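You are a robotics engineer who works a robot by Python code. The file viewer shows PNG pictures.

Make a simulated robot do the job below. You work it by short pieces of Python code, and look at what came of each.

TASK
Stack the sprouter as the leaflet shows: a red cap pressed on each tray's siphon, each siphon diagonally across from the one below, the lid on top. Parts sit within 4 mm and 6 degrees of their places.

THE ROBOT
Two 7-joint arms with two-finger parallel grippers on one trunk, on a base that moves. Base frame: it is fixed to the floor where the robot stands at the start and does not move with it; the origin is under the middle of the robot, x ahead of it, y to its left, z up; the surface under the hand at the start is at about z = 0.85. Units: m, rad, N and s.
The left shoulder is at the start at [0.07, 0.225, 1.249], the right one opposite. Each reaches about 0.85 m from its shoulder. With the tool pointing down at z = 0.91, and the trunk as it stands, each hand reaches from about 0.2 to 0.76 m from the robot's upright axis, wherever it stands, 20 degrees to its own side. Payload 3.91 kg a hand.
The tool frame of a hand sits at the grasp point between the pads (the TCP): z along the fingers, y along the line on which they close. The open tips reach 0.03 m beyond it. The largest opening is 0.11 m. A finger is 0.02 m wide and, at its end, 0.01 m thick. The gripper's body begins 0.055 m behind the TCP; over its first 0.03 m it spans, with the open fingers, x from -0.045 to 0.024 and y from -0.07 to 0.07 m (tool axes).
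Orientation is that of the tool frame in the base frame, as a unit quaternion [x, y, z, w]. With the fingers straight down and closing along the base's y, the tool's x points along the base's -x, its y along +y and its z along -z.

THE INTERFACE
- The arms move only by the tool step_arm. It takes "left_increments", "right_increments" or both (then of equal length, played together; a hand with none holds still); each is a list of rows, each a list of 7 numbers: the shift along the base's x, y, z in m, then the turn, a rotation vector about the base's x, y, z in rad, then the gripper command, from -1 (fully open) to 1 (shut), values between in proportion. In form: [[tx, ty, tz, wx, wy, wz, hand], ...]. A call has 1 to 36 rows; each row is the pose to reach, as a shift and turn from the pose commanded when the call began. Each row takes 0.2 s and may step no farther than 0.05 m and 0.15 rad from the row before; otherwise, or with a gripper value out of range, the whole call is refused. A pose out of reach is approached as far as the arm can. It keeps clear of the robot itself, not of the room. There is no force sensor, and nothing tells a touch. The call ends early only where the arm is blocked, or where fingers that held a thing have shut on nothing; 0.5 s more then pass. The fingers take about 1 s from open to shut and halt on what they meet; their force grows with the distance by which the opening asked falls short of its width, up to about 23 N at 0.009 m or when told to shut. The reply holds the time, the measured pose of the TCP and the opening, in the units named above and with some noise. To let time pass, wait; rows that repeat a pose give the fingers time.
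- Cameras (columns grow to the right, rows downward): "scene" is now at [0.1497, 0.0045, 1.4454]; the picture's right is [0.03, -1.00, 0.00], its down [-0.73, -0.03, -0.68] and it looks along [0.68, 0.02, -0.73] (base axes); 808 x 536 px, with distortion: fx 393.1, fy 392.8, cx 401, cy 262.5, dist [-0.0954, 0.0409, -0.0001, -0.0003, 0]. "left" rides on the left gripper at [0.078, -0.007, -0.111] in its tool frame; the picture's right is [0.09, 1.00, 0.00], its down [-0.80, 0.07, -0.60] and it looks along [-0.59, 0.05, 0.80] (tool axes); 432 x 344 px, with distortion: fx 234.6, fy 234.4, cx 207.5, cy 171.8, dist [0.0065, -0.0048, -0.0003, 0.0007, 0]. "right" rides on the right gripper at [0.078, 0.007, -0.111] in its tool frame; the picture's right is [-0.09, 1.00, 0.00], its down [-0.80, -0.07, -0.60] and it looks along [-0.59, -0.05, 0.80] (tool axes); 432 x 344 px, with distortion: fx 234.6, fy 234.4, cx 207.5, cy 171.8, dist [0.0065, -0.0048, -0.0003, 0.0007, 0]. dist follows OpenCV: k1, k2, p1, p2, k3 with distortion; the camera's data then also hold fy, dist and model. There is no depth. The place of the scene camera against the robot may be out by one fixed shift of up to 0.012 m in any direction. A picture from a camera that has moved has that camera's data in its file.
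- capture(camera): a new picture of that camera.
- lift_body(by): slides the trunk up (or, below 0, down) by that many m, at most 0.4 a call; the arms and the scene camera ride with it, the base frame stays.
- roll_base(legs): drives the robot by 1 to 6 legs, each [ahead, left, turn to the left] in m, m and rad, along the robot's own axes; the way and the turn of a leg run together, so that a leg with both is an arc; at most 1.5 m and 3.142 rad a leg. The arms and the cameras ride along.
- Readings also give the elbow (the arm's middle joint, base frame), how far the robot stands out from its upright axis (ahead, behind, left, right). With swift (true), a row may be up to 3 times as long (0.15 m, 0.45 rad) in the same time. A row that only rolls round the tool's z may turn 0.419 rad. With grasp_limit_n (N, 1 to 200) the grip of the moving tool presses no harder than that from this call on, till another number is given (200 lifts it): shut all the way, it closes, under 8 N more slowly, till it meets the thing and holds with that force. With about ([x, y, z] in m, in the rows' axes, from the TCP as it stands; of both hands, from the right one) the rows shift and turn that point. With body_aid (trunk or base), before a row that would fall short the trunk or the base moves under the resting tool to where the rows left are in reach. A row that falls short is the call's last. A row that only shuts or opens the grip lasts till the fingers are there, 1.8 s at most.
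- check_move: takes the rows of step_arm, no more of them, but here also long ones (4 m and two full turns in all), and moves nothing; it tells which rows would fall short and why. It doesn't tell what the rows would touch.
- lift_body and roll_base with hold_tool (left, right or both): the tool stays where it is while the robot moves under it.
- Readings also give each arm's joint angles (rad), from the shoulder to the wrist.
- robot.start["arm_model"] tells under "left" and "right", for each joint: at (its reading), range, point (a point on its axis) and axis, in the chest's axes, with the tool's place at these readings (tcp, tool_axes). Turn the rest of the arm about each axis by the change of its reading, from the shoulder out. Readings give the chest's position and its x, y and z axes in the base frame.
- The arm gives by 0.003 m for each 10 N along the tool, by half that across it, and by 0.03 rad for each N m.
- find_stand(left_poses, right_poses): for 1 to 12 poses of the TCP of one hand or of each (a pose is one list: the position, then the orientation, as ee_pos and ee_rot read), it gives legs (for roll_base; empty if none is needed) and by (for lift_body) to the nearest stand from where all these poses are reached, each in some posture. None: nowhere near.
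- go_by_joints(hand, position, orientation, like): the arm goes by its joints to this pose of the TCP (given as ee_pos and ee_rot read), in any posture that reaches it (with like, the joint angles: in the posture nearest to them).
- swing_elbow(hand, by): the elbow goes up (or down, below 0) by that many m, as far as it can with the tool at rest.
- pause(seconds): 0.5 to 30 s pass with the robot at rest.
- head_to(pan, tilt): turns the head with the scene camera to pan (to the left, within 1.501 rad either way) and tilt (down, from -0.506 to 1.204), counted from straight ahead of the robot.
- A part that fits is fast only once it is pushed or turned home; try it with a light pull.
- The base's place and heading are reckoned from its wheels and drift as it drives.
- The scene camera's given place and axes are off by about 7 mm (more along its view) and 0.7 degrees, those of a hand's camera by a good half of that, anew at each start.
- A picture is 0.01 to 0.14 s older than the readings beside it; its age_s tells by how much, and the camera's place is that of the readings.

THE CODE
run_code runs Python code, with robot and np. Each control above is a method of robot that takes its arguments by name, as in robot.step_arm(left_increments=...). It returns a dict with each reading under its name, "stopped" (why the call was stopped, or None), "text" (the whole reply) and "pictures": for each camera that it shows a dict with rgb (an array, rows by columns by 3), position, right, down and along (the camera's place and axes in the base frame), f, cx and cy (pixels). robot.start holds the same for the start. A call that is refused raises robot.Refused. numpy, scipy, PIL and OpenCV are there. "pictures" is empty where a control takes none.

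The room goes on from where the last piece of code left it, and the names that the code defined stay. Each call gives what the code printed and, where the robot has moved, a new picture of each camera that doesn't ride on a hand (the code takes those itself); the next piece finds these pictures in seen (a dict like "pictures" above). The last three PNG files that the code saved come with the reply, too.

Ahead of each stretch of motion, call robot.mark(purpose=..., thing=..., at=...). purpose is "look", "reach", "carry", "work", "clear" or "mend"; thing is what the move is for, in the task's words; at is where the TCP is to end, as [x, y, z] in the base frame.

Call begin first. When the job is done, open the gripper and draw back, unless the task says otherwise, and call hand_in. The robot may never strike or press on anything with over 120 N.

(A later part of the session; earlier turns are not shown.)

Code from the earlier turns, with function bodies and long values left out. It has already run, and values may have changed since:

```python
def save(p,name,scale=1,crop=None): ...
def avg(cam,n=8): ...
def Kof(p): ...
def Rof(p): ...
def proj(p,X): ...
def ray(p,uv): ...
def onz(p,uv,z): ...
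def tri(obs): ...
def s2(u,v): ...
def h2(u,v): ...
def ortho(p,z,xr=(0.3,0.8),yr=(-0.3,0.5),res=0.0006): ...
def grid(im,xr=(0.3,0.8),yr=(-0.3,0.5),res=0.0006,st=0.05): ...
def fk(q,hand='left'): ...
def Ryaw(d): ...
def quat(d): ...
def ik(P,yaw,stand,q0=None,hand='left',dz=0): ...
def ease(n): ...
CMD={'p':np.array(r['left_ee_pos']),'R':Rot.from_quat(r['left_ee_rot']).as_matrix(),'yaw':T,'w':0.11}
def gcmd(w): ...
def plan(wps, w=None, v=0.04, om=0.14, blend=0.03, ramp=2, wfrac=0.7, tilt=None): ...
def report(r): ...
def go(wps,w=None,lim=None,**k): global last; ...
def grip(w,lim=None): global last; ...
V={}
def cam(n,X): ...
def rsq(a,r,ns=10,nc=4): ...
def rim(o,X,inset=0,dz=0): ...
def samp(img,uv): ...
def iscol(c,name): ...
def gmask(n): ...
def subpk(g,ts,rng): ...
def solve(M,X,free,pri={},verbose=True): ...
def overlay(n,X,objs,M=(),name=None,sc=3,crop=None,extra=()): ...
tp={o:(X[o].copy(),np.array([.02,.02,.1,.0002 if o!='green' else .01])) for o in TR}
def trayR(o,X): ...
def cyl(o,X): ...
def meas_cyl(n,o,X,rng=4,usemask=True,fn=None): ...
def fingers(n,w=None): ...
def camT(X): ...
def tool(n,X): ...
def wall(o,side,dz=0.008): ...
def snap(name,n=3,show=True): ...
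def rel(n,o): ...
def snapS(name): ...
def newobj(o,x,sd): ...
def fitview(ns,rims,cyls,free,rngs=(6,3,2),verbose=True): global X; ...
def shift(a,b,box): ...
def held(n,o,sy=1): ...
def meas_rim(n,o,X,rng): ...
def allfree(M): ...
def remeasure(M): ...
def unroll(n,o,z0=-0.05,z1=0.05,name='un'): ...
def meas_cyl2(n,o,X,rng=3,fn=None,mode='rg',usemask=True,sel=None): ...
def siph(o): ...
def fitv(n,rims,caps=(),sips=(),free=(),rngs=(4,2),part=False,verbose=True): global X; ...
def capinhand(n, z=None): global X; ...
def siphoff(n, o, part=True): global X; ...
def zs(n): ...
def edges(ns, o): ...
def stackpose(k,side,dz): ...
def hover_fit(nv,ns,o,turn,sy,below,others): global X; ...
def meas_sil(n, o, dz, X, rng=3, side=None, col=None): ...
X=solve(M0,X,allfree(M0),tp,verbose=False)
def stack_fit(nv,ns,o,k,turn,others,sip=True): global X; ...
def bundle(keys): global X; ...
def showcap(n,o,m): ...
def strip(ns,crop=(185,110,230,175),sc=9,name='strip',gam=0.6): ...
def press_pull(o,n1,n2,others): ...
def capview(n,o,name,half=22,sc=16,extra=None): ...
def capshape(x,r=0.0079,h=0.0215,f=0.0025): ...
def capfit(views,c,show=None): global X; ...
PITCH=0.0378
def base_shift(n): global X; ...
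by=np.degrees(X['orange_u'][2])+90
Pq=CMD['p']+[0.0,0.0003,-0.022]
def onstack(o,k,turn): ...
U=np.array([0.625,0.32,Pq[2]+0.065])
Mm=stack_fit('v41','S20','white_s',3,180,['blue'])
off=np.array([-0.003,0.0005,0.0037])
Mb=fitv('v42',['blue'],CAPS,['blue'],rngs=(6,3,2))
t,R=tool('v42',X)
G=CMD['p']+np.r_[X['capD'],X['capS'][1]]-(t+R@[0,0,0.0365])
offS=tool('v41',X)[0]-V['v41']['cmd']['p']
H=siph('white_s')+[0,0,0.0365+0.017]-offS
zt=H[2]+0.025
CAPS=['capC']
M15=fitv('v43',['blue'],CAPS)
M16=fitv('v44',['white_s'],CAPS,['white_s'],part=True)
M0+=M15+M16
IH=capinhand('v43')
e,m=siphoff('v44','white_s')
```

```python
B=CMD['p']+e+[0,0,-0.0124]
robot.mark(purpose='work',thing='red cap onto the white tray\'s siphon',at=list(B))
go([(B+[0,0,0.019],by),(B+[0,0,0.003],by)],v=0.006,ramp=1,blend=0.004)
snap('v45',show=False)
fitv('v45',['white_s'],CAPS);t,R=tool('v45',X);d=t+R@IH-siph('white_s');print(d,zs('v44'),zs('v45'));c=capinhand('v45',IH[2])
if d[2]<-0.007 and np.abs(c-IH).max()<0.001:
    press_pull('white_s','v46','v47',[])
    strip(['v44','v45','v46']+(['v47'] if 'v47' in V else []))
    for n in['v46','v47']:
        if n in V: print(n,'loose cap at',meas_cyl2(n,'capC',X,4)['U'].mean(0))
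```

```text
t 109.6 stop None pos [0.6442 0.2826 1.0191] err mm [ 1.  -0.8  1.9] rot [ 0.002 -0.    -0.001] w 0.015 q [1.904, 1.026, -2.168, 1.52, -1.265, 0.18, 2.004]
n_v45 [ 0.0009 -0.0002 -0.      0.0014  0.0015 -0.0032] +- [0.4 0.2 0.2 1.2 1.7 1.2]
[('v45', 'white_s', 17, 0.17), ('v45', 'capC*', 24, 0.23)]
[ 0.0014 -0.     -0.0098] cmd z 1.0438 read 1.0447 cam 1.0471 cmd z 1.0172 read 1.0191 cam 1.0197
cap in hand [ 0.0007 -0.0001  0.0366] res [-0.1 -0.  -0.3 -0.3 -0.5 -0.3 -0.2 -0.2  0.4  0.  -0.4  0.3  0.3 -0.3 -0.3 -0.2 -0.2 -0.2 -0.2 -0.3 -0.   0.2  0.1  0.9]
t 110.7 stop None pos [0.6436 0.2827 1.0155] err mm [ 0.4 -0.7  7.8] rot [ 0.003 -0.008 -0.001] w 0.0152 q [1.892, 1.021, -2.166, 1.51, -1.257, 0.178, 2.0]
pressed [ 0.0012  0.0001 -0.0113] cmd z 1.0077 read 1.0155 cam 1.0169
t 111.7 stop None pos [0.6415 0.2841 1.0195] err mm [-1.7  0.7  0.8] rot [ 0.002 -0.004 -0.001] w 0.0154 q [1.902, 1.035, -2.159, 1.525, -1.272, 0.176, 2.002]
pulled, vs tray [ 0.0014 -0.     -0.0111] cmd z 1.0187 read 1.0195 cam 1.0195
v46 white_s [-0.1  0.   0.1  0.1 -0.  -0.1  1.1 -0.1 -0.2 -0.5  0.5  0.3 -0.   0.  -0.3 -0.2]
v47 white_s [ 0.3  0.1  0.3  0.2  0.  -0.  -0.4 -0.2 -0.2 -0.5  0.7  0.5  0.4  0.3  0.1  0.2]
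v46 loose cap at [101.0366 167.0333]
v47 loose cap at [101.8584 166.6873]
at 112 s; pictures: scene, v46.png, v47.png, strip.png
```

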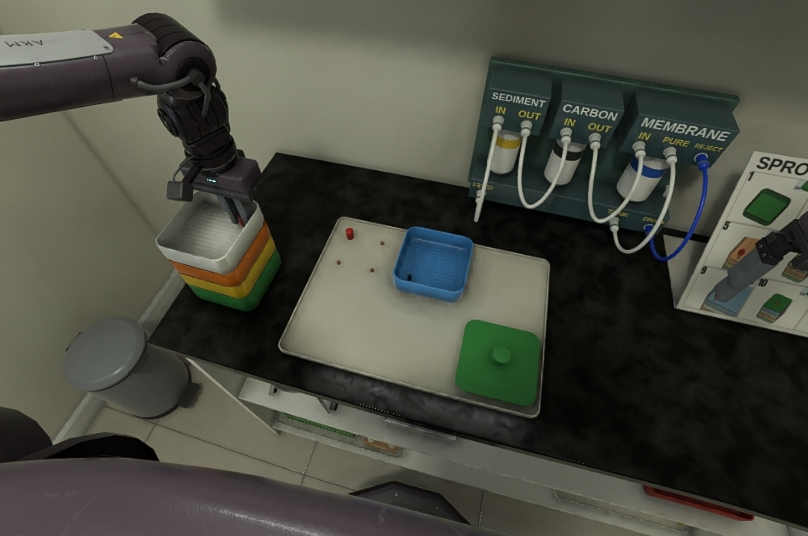

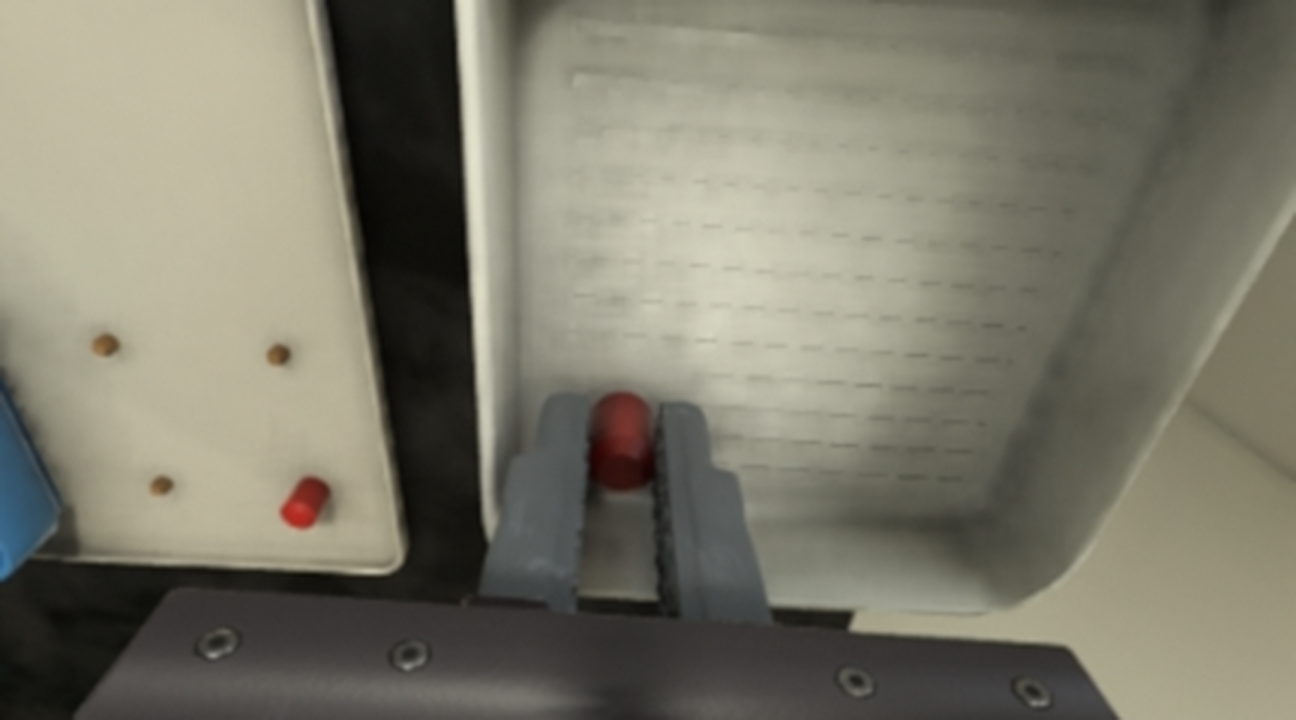

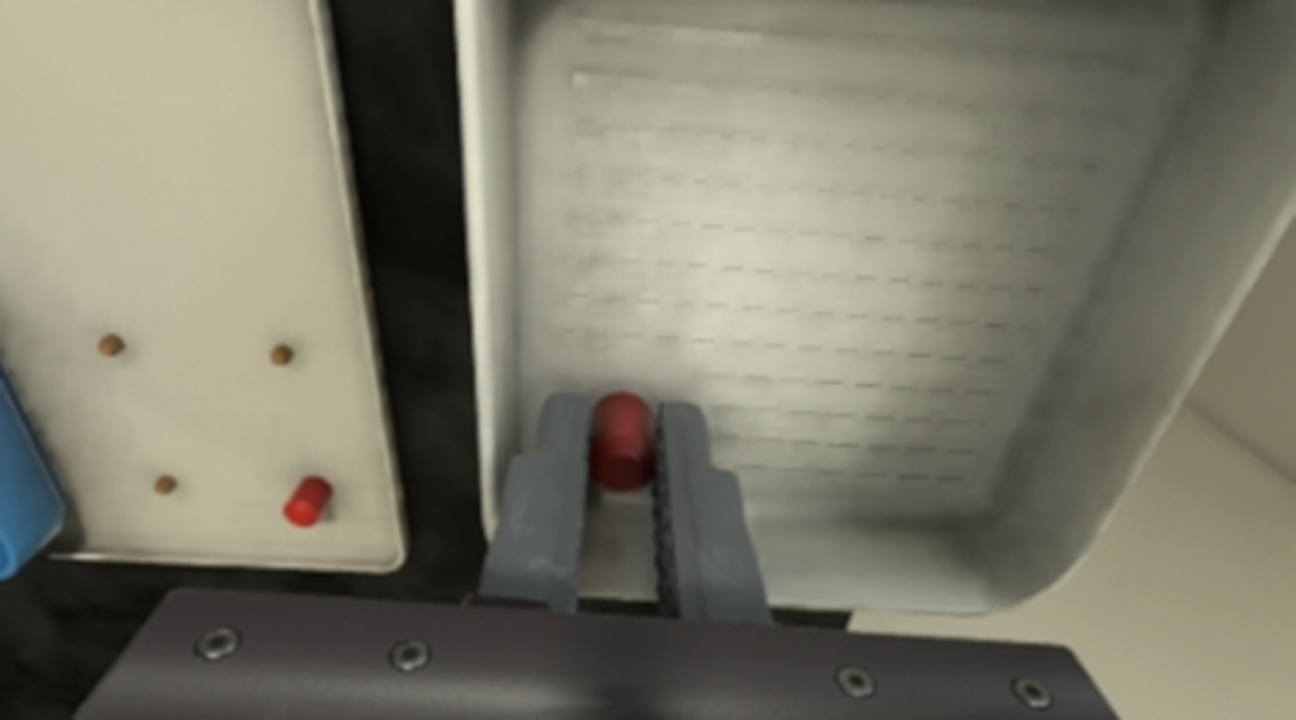

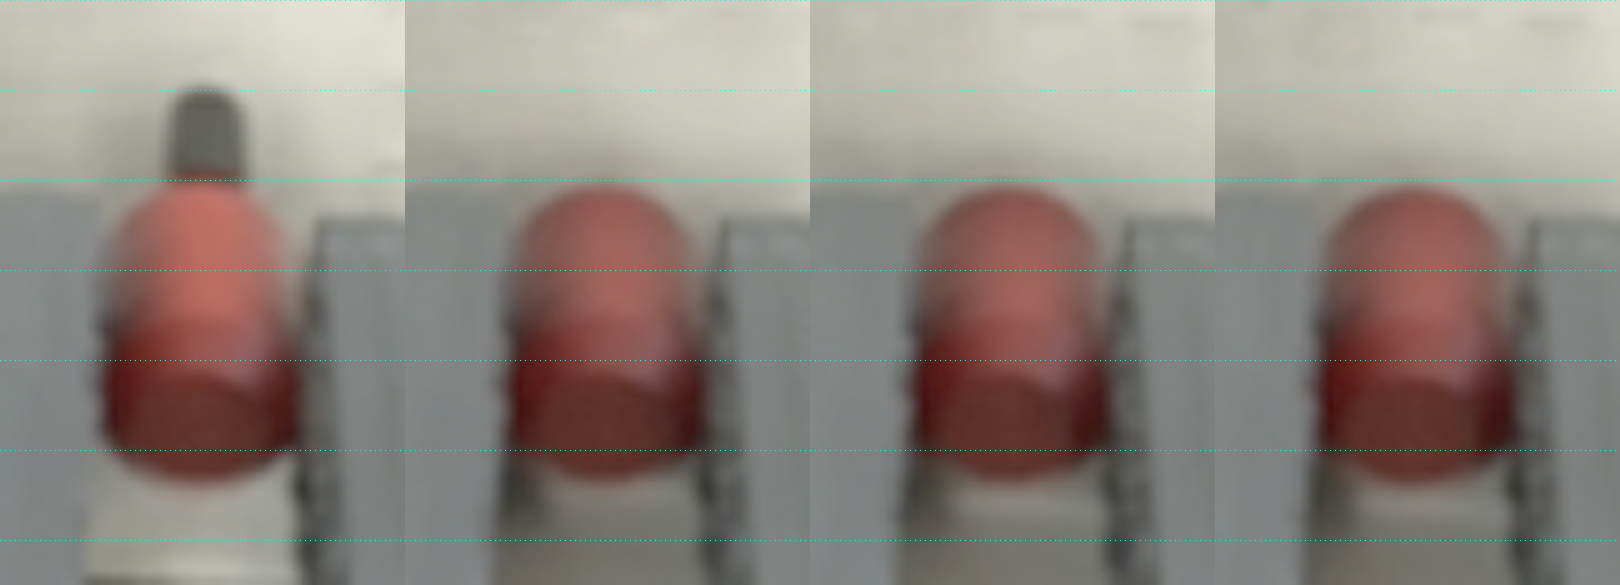

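```python
robot.mark(purpose='work',thing='red cap',at=list(B))
go([(B+[0,0,0.0005],by)],v=0.004,ramp=0)
U=B+[-0.005,-0.035,0.068]
robot.mark(purpose='clear',thing='red cap',at=list(U))
grip(0.021)
go([(B+[0,0,0.055],by),(U,by)],v=0.03,blend=0.018)
snap('v48',show=False);snapS('S21')
Mm=stack_fit('v48','S21','white_u',3,180,['blue'],sip=False);M0+=Mm
capfit([('v48','any'),('S21','any')],siph('white_u')+[0,0,-0.0124],'c3');print('base',base_shift('S21'))
unroll('S21','green_2',z1=0.13)
off=np.array([-0.003,0.0005,0.0035])
G=wall('blue',(0,1),0.003)-off;gy=np.degrees(X['blue'][2]);print(G,gy)
robot.mark(purpose='reach',thing='blue tray',at=list(G))
go([([0.655,0.15,1.07],gy),(G+[0,0,0.085],gy),(G+[0,0,0.045],gy)],w=0.03,v=0.04,blend=0.04)
snap('v49',show=False)
Mb=fitv('v49',['blue'],CAPS,['blue'],rngs=(6,3,2))
t,R=tool('v49',X);print(t-CMD['p'],rel('v49','blue'))
overlay('v49',X,['blue'],Mb)
```

```text
t 112.2 stop None pos [0.6421 0.2833 1.0162] err mm [-1.1 -0.1  1.5] rot [ 0.002 -0.004 -0.001] w 0.0154 q [1.895, 1.031, -2.159, 1.524, -1.265, 0.173, 2.002]
t 113.0 stop None pos [0.6439 0.2836 1.0161] err mm [0.7 0.2 1.4] rot [ 0.002 -0.004 -0.001] w 0.0213 q [1.892, 1.03, -2.159, 1.52, -1.264, 0.173, 2.002]
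t 114.5 stop None pos [0.6385 0.2484 1.0843] err mm [0.3 0.  2.1] rot [ 0.004 -0.004 -0.001] w 0.0213 q [2.058, 0.984, -2.157, 1.606, -1.386, 0.248, 2.1]
white_u [ 0.6108  0.3276  2.9672  0.1148 -0.0005 -0.0006] +- [0.6 0.4 4.3 0.6 3.5 3.2]
n_v48 [ 0.0007 -0.0005 -0.0011  0.0012  0.0005 -0.0007] +- [0.6 0.6 0.5 1.4 1.7 1.4]
n_S21 [-0.0002  0.0002  0.0003  0.0003  0.0003  0.0005] +- [0.6 0.6 0.6 0.9 0.8 1. ]
[('S21', 'blue', 56, 0.16), ('S21', 'capC*', 24, 0.04), ('v48', 'white_u', 32, 0.1), ('S21', 'white_u', 39, 0.14), ('v48', 'blue', 26, 0.06)]
cf [ 0.6416  0.2839  0.9817  0.0093 -0.0089] +- [ 0.5  0.4  0.9 24.1 28.3]
[('v48', 'cf*', 24, 0.11), ('S21', 'cf*', 21, 0.19)]
offset mm [0.1 0.2 1.2] lean deg [ 0.5 -0.5]
base [-0.0012  0.0001  0.0046 -0.    ]
[0.6797 0.0142 0.898 ] -9.316050666919516
t 117.5 stop None pos [0.6802 0.0137 0.9433] err mm [ 0.5 -0.5  0.3] rot [ 0.006 -0.002 -0.006] w 0.0303 q [1.616, 0.291, -2.084, 1.15, -1.124, 0.232, 2.452]
n_v49 [-0.0019 -0.0001  0.001   0.003   0.0013  0.0023] +- [0.3 0.3 0.2 1.2 1.6 1. ]
[('v49', 'blue', 47, 0.16), ('v49', 'capC*', 24, 0.29), ('v49', 'blue*', 24, 0.19)]
[-0.0016  0.0008  0.0024] (array([ 0.0012, -0.066 ,  0.0465]), array([[-1.    ,  0.0016, -0.0007],
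       [ 0.0016,  1.    ,  0.006 ],
       [ 0.0007,  0.006 , -1.    ]]))
at 118 s; pictures: scene, c3.png, un.png, v49.png
```

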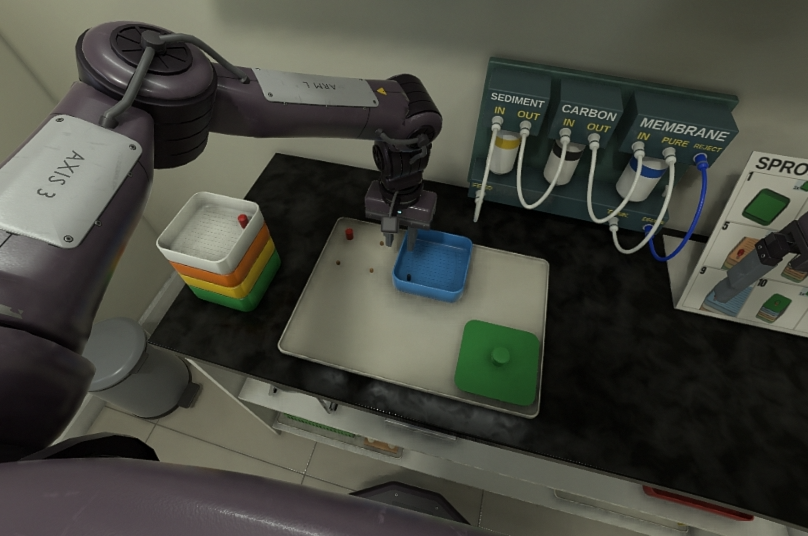

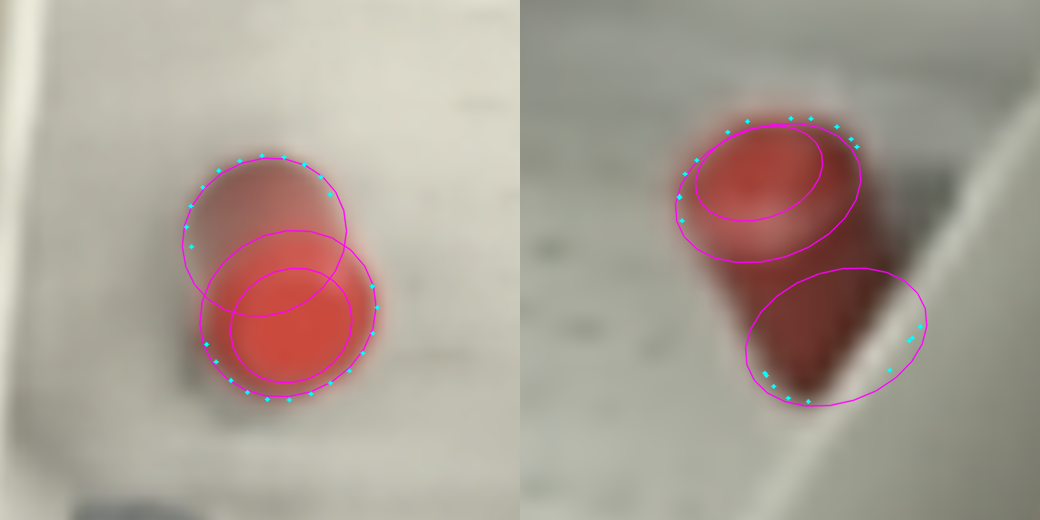

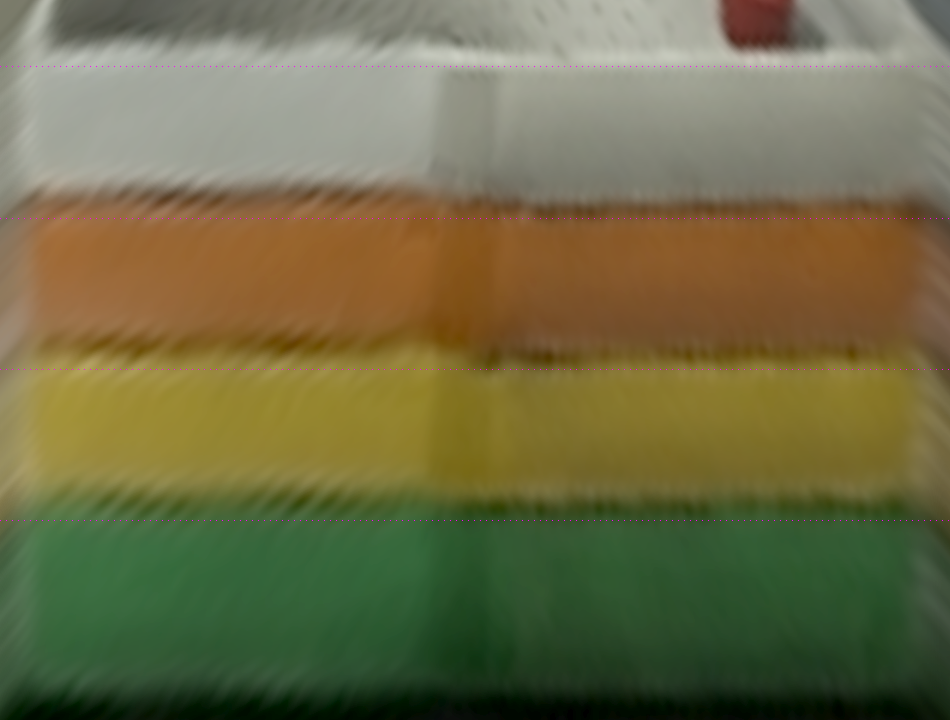

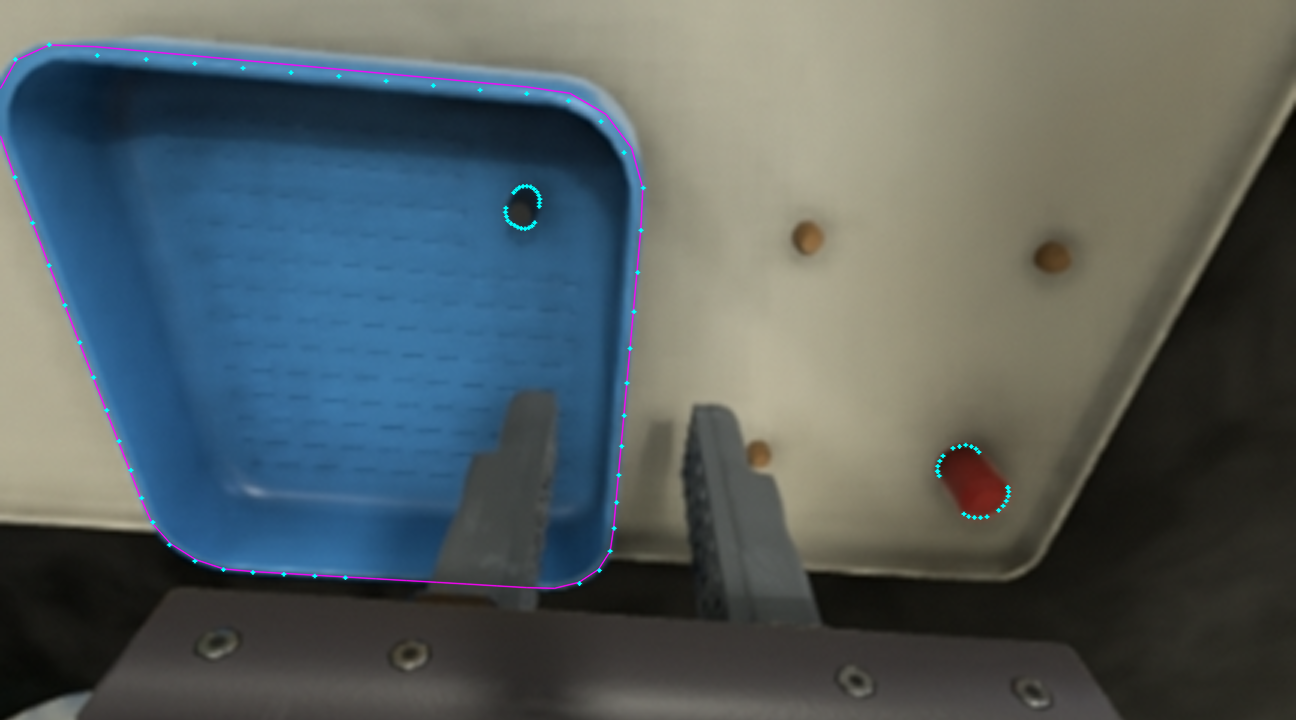

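```python
M0+=Mb
G=CMD['p']+wall('blue',(0,1),0.003)-t
robot.mark(purpose='reach',thing='blue tray',at=list(G))
go([(G,gy)],w=0.022,v=0.02,ramp=1)
grip(0,lim=200)
snap('v50')
Mb=fitv('v50',['blue'],[],['blue'],rngs=(5,2));print(rel('v50','blue'))
robot.mark(purpose='carry',thing='blue tray',at=[0.624,0.391,1.049])
go([(G+[0,0,0.012],gy),(G+[-0.003,0.002,0.028],gy),(G+[-0.025,0.02,0.06],gy)],v=0.014,ramp=4)
snap('v51')
edges(['v50','v51'],'blue')
Pp=np.array([0.6245,0.3913,1.0711])
wps=[([0.635,0.14,1.082],by),(Pp+[0,-0.03,0.012],by),(Pp,by)]
print(robot.check_move(left_increments=plan(wps+[(Pp+[0,0,0.035],by)],v=0.03,ramp=3,blend=0.04)[0])['text'])
```

```text
t 118.7 stop None pos [0.679  0.0138 0.8992] err mm [ 0.7 -0.2  0.1] rot [ 0.006 -0.    -0.006] w 0.0222 q [1.522, 0.253, -2.098, 1.059, -1.07, 0.206, 2.424]
t 119.5 stop None pos [0.6791 0.0138 0.8994] err mm [ 0.8 -0.2  0.3] rot [-0.    -0.002 -0.004] w 0.0028 q [1.522, 0.258, -2.096, 1.065, -1.065, 0.206, 2.424]
n_v50 [-0.0003  0.0005 -0.0005  0.0003  0.0001  0.0002] +- [0.3 0.3 0.6 1.9 1.9 1.9]
[('v50', 'blue', 14, 0.07), ('v50', 'blue*', 24, 0.09)]
(array([ 0.0009, -0.0651,  0.002 ]), array([[-1.    ,  0.0015, -0.0021],
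       [ 0.0015,  1.    , -0.0012],
       [ 0.0021, -0.0012, -1.    ]]))
t 121.8 stop None pos [0.6537 0.0347 0.9595] err mm [0.4 0.7 0.4] rot [-0.    -0.002 -0.004] w 0.0028 q [1.649, 0.424, -2.044, 1.349, -1.15, 0.161, 2.494]
v50 blue [-0.1  0.1  0.1 -0.3 -0.3 -0.1 -0.  -0.   0.   0.   0.   0.1  0.1  0. ]
v51 blue [-0.2  0.1 -0.  -0.3 -0.2 -0.1 -0.   0.   0.1  0.1  0.1  0.1  0.1  0.1]
every row is in reach
at 122 s; pictures: scene, v50.png, v51.png
```

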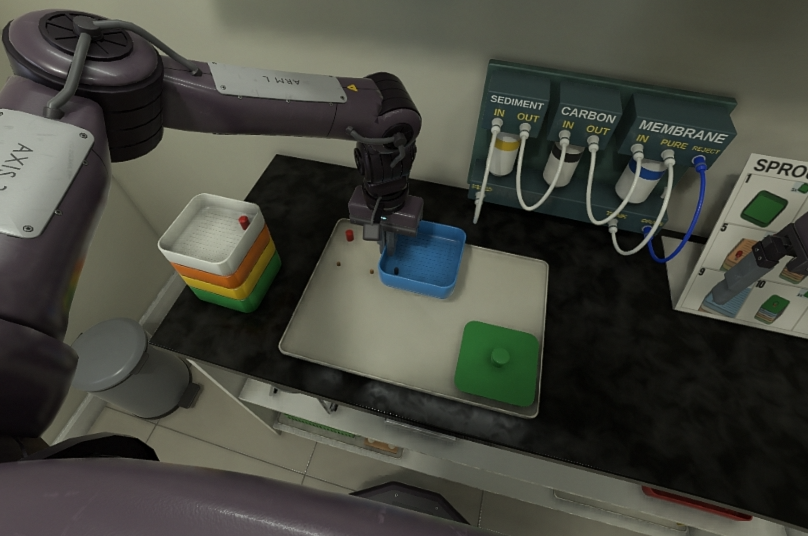

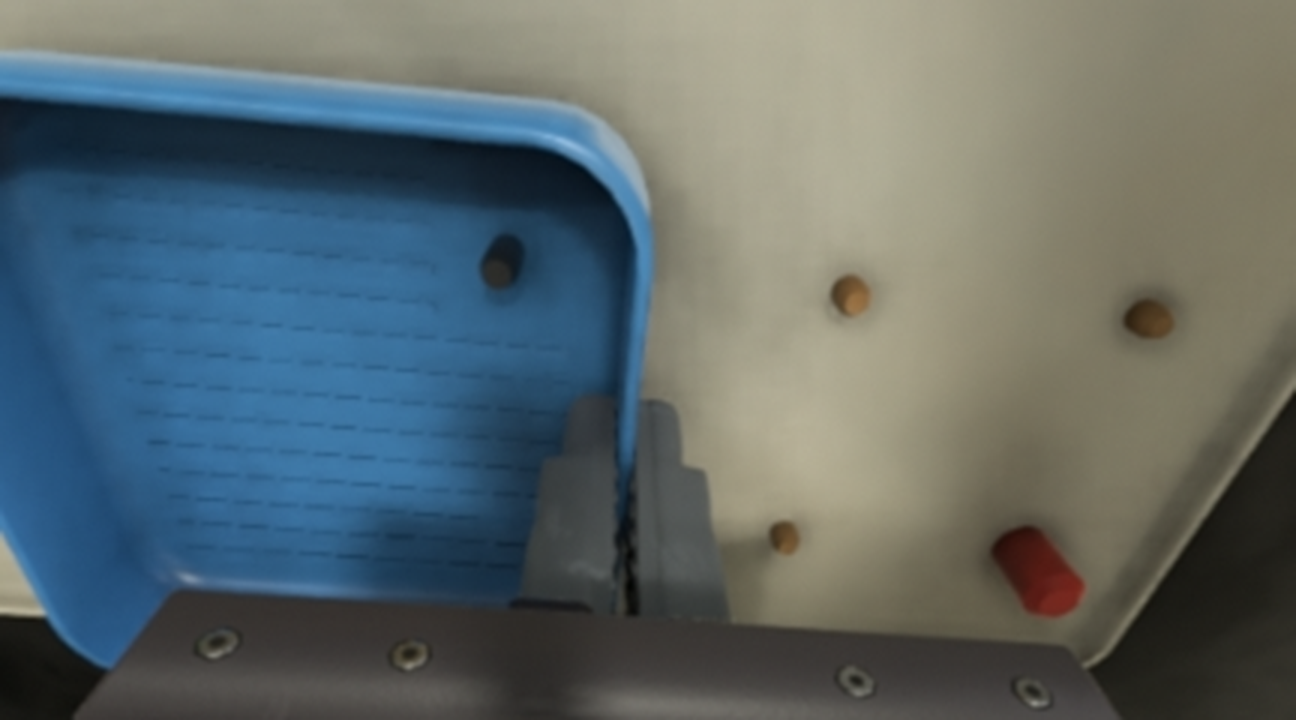

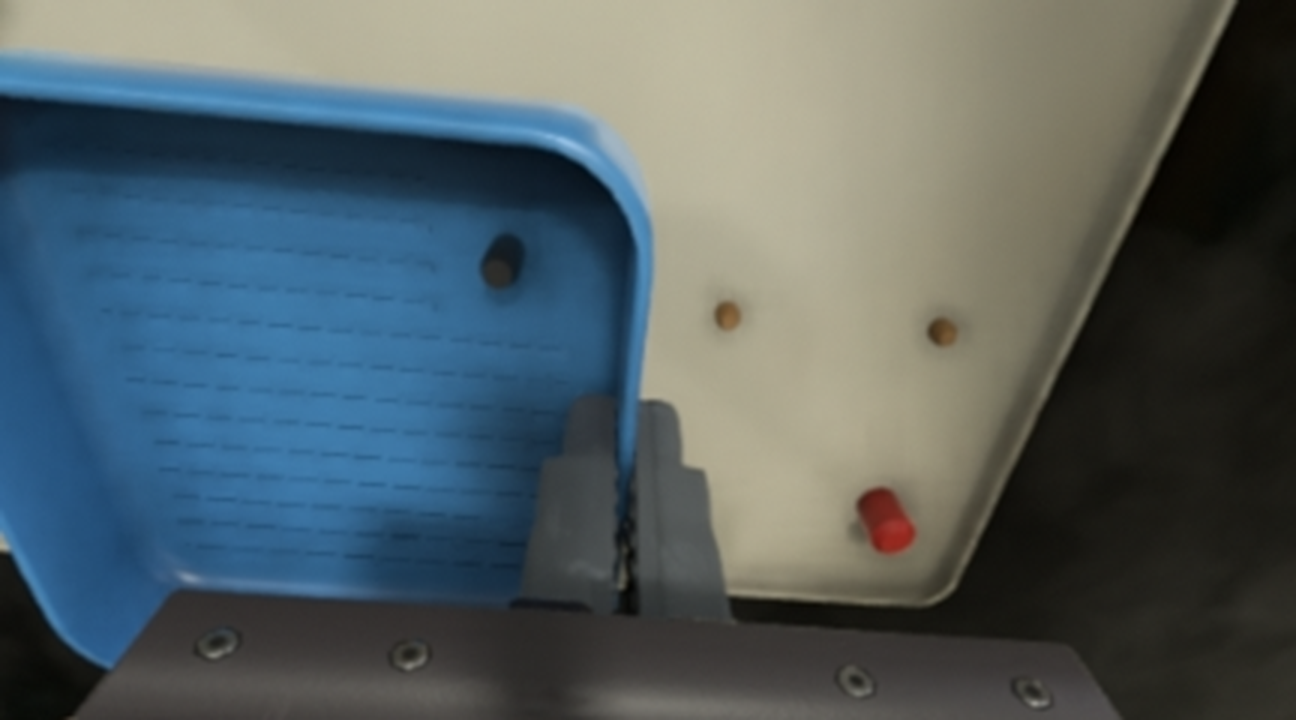

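```python
by=-10.25
Pp=np.array([0.6243,0.3915,1.0706])
go([([0.635,0.14,1.082],by),(Pp+[0,-0.03,0.012],by),(Pp,by)],v=0.03,ramp=3,blend=0.04)
snap('v52',show=False);snapS('S22')
Mm=hover_fit('v52','S22','blue_h',0,-1,'white_u',[])
Mm+=[m for m in [meas_cyl2('v52','blue_h',X,3,mode='dark'),meas_sil('v52','green_2',-0.043,X)] if m]
X=solve(Mm,X,['blue_h','n_v52','n_S22'],tp);print(rel('v52','blue_h')[0],X['white_u'])
overlay('v52',X,['blue_h','white_u'],Mm)
```

```text
t 126.3 stop None pos [0.6245 0.3911 1.0714] err mm [ 0.2 -0.4  0.8] rot [-0.002 -0.002  0.003] w 0.0028 q [2.105, 1.216, -2.25, 1.424, -1.419, 0.199, 1.703]
blue_h [ 0.6135  0.3289 -0.1778  0.1686 -0.0038 -0.0048] +- [0.9 0.8 6.6 1.1 4.4 4.4]
n_v52 [ 0.0004 -0.0004  0.0001 -0.0002 -0.0002 -0.    ] +- [0.8 0.8 1.  2.  2.  2. ]
n_S22 [-0.0002  0.0001  0.      0.0001  0.0003  0.0004] +- [0.6 0.6 0.7 1.1 0.8 1.2]
[('S22', 'capC*', 24, 0.1), ('S22', 'blue_h', 51, 0.04), ('v52', 'blue_h', 5, 0.03), ('v52', 'held', 2, 0.54)]
below [ 0.6108  0.3276  2.9672  0.1148 -0.0005 -0.0006] green [ 0.6127  0.3282 -0.1849  0.0007]
[-0.001  -0.0647  0.006 ] [-0.0005  0.0014  0.0028]
blue_h [ 0.6121  0.3274 -0.1804  0.1708 -0.0073 -0.0002] +- [0.5 0.5 6.2 0.7 4.  3.9]
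n_v52 [ 0.0007 -0.0016 -0.001  -0.0011 -0.0013 -0.0004] +- [0.6 0.6 0.8 1.7 1.6 1.9]
n_S22 [-0.0001  0.0001  0.0003  0.0005  0.0003 -0.0001] +- [0.6 0.6 0.6 1.  0.8 1.1]
[('S22', 'capC*', 24, 0.1), ('S22', 'blue_h', 51, 0.04), ('v52', 'blue_h', 5, 0.22), ('v52', 'held', 2, 0.47), ('v52', 'blue_h*', 22, 0.13), ('v52', 'green_2_sil', 13, 0.09)]
[ 0.0008 -0.0653  0.0028] [ 0.6108  0.3276  2.9672  0.1148 -0.0005 -0.0006]
at 126 s; pictures: scene, S22.png, v52.png
```

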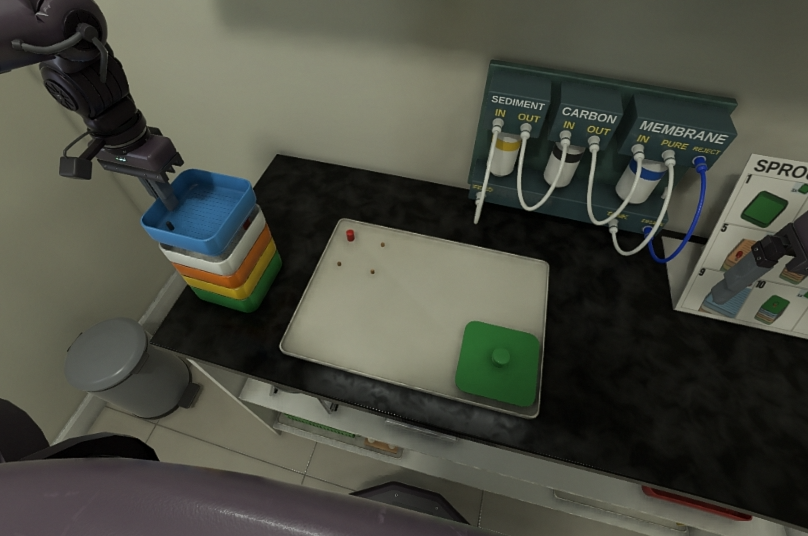

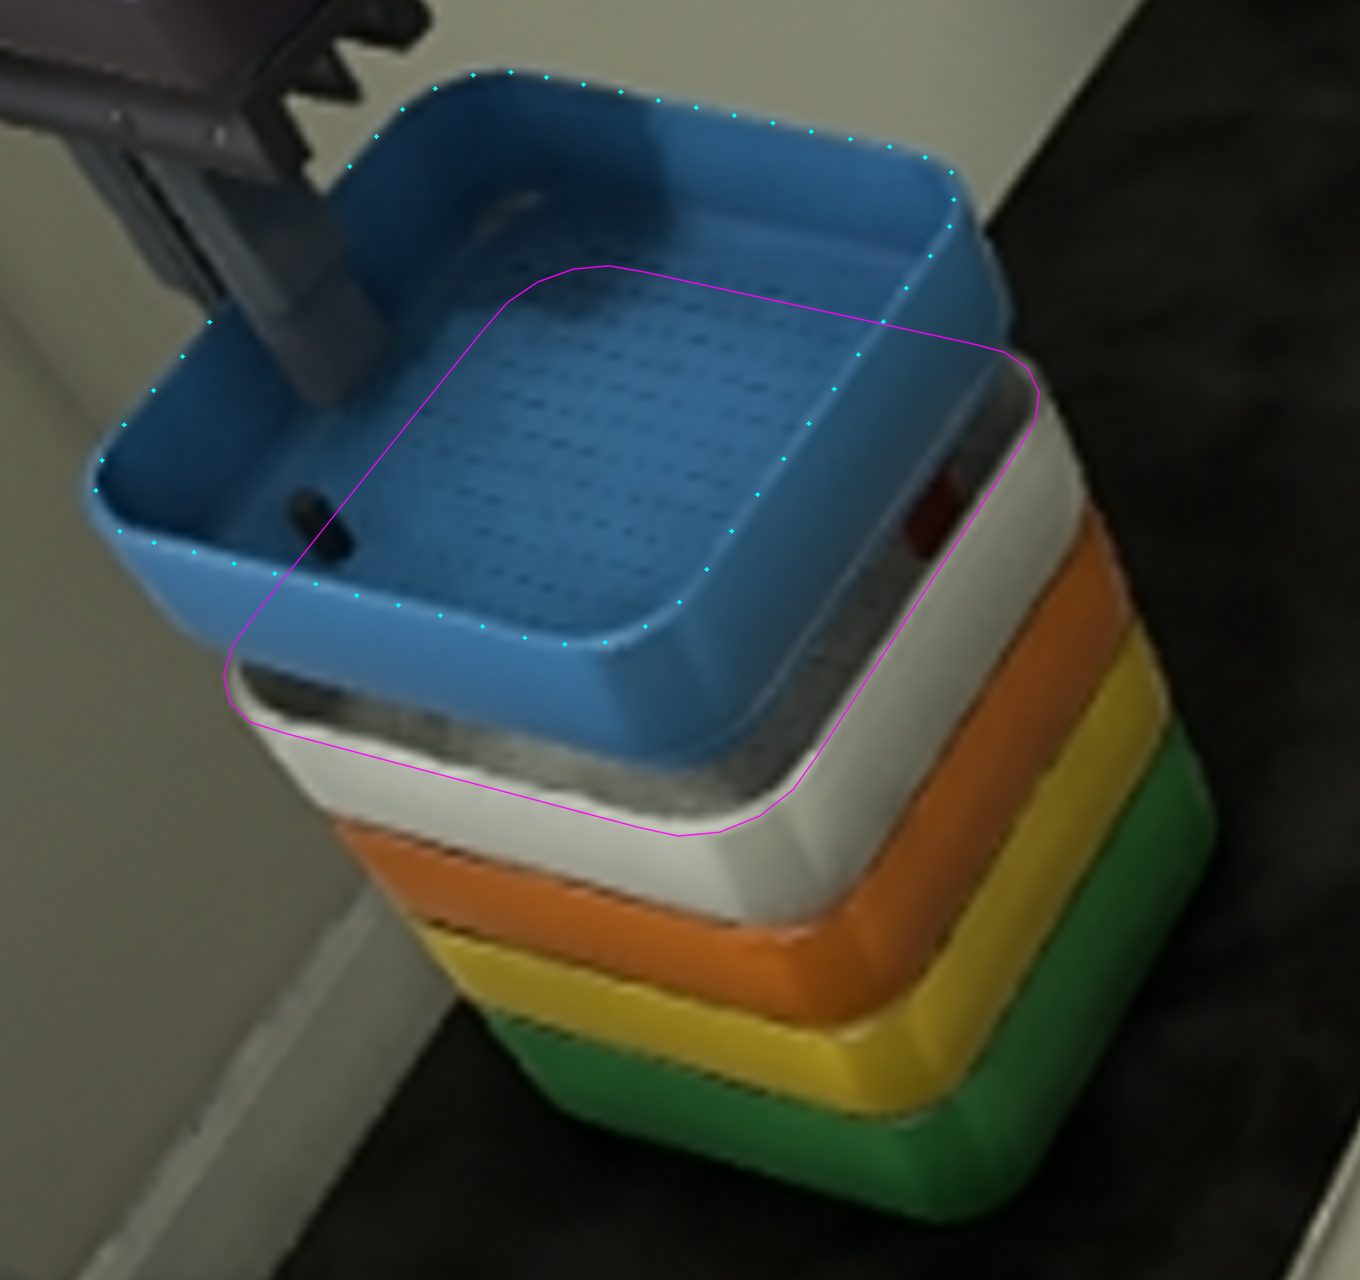

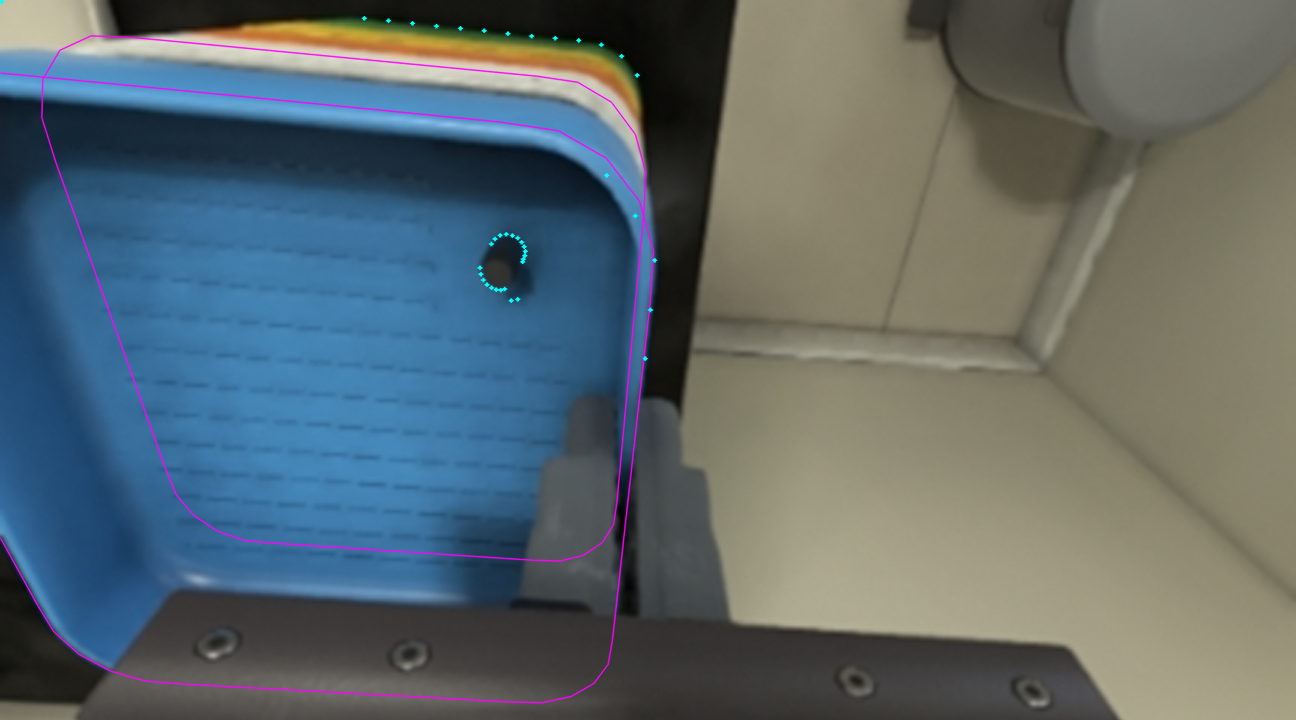

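```python
Pq=CMD['p']+[-0.001,0.0,0];Pq[2]=1.049
robot.mark(purpose='carry',thing='blue tray',at=list(Pq))
go([(Pq+[0,0,0.012],by),(Pq,by)],v=0.006,ramp=1,blend=0.003)
snap('v53',show=False);snapS('S23');print(zs('v52'),zs('v53'))
Mm=hover_fit('v53','S23','blue_t',0,-1,'white_u',[])
Mm+=[m for m in [meas_cyl2('v53','blue_t',X,3,mode='dark'),meas_sil('v53','green_2',-0.043,X),meas_sil('S23','green_2',-0.043,X)] if m]
X=solve(Mm,X,['blue_t','n_v53','n_S23'],tp);print(rel('v53','blue_t')[0],X['white_u'])
overlay('v53',X,[],sc=6,crop=(0,0,237,100));overlay('S23',X,[],sc=8,crop=(130,160,300,320));unroll('S23','green_2',z1=0.17)
```

```text
t 127.6 stop None pos [0.6248 0.3921 1.0531] err mm [1.5 0.6 4.1] rot [-0.002 -0.002  0.003] w 0.0028 q [2.054, 1.215, -2.25, 1.421, -1.37, 0.194, 1.71]
cmd z 1.0706 read 1.0714 cam 1.0731 cmd z 1.0490 read 1.0531 cam 1.0536
blue_t [ 0.6115  0.3277 -0.1799  0.1509 -0.0054 -0.0016] +- [0.9 0.8 6.1 1.1 4.6 4.6]
n_v53 [ 0.0007 -0.0006  0.     -0.0003 -0.0003  0.0002] +- [0.7 0.7 1.  2.  2.  2. ]
n_S23 [-0.0002  0.0001  0.0001  0.0001  0.0001  0.0003] +- [0.6 0.6 0.7 1.1 0.8 1.2]
[('S23', 'capC*', 24, 0.08), ('S23', 'blue_t', 51, 0.06), ('v53', 'blue_t', 11, 0.13), ('v53', 'held', 2, 0.65)]
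below [ 0.6108  0.3276  2.9672  0.1148 -0.0005 -0.0006] green [ 0.6127  0.3282 -0.1849  0.0007]
[ 0.0005 -0.0651  0.0041] [-0.0001  0.0002  0.0048]
blue_t [ 0.6107  0.3271 -0.1794  0.1519 -0.0063  0.0018] +- [0.4 0.4 5.3 0.6 4.1 3.9]
n_v53 [ 0.0004 -0.0011 -0.0009 -0.0004 -0.0006 -0.0005] +- [0.5 0.5 0.7 1.6 1.5 1.8]
n_S23 [-0.0003 -0.      0.0003  0.0001  0.0003  0.0004] +- [0.6 0.6 0.6 0.9 0.8 1. ]
[('S23', 'capC*', 24, 0.11), ('S23', 'blue_t', 51, 0.05), ('v53', 'blue_t', 11, 0.08), ('v53', 'held', 2, 0.49), ('v53', 'blue_t*', 21, 0.1), ('v53', 'green_2_sil', 13, 0.13), ('S23', 'green_2_sil', 27, 0.11)]
[ 0.001  -0.0652  0.0023] [ 0.6108  0.3276  2.9672  0.1148 -0.0005 -0.0006]
at 128 s; pictures: scene, v53.png, S23.png, un.png
```

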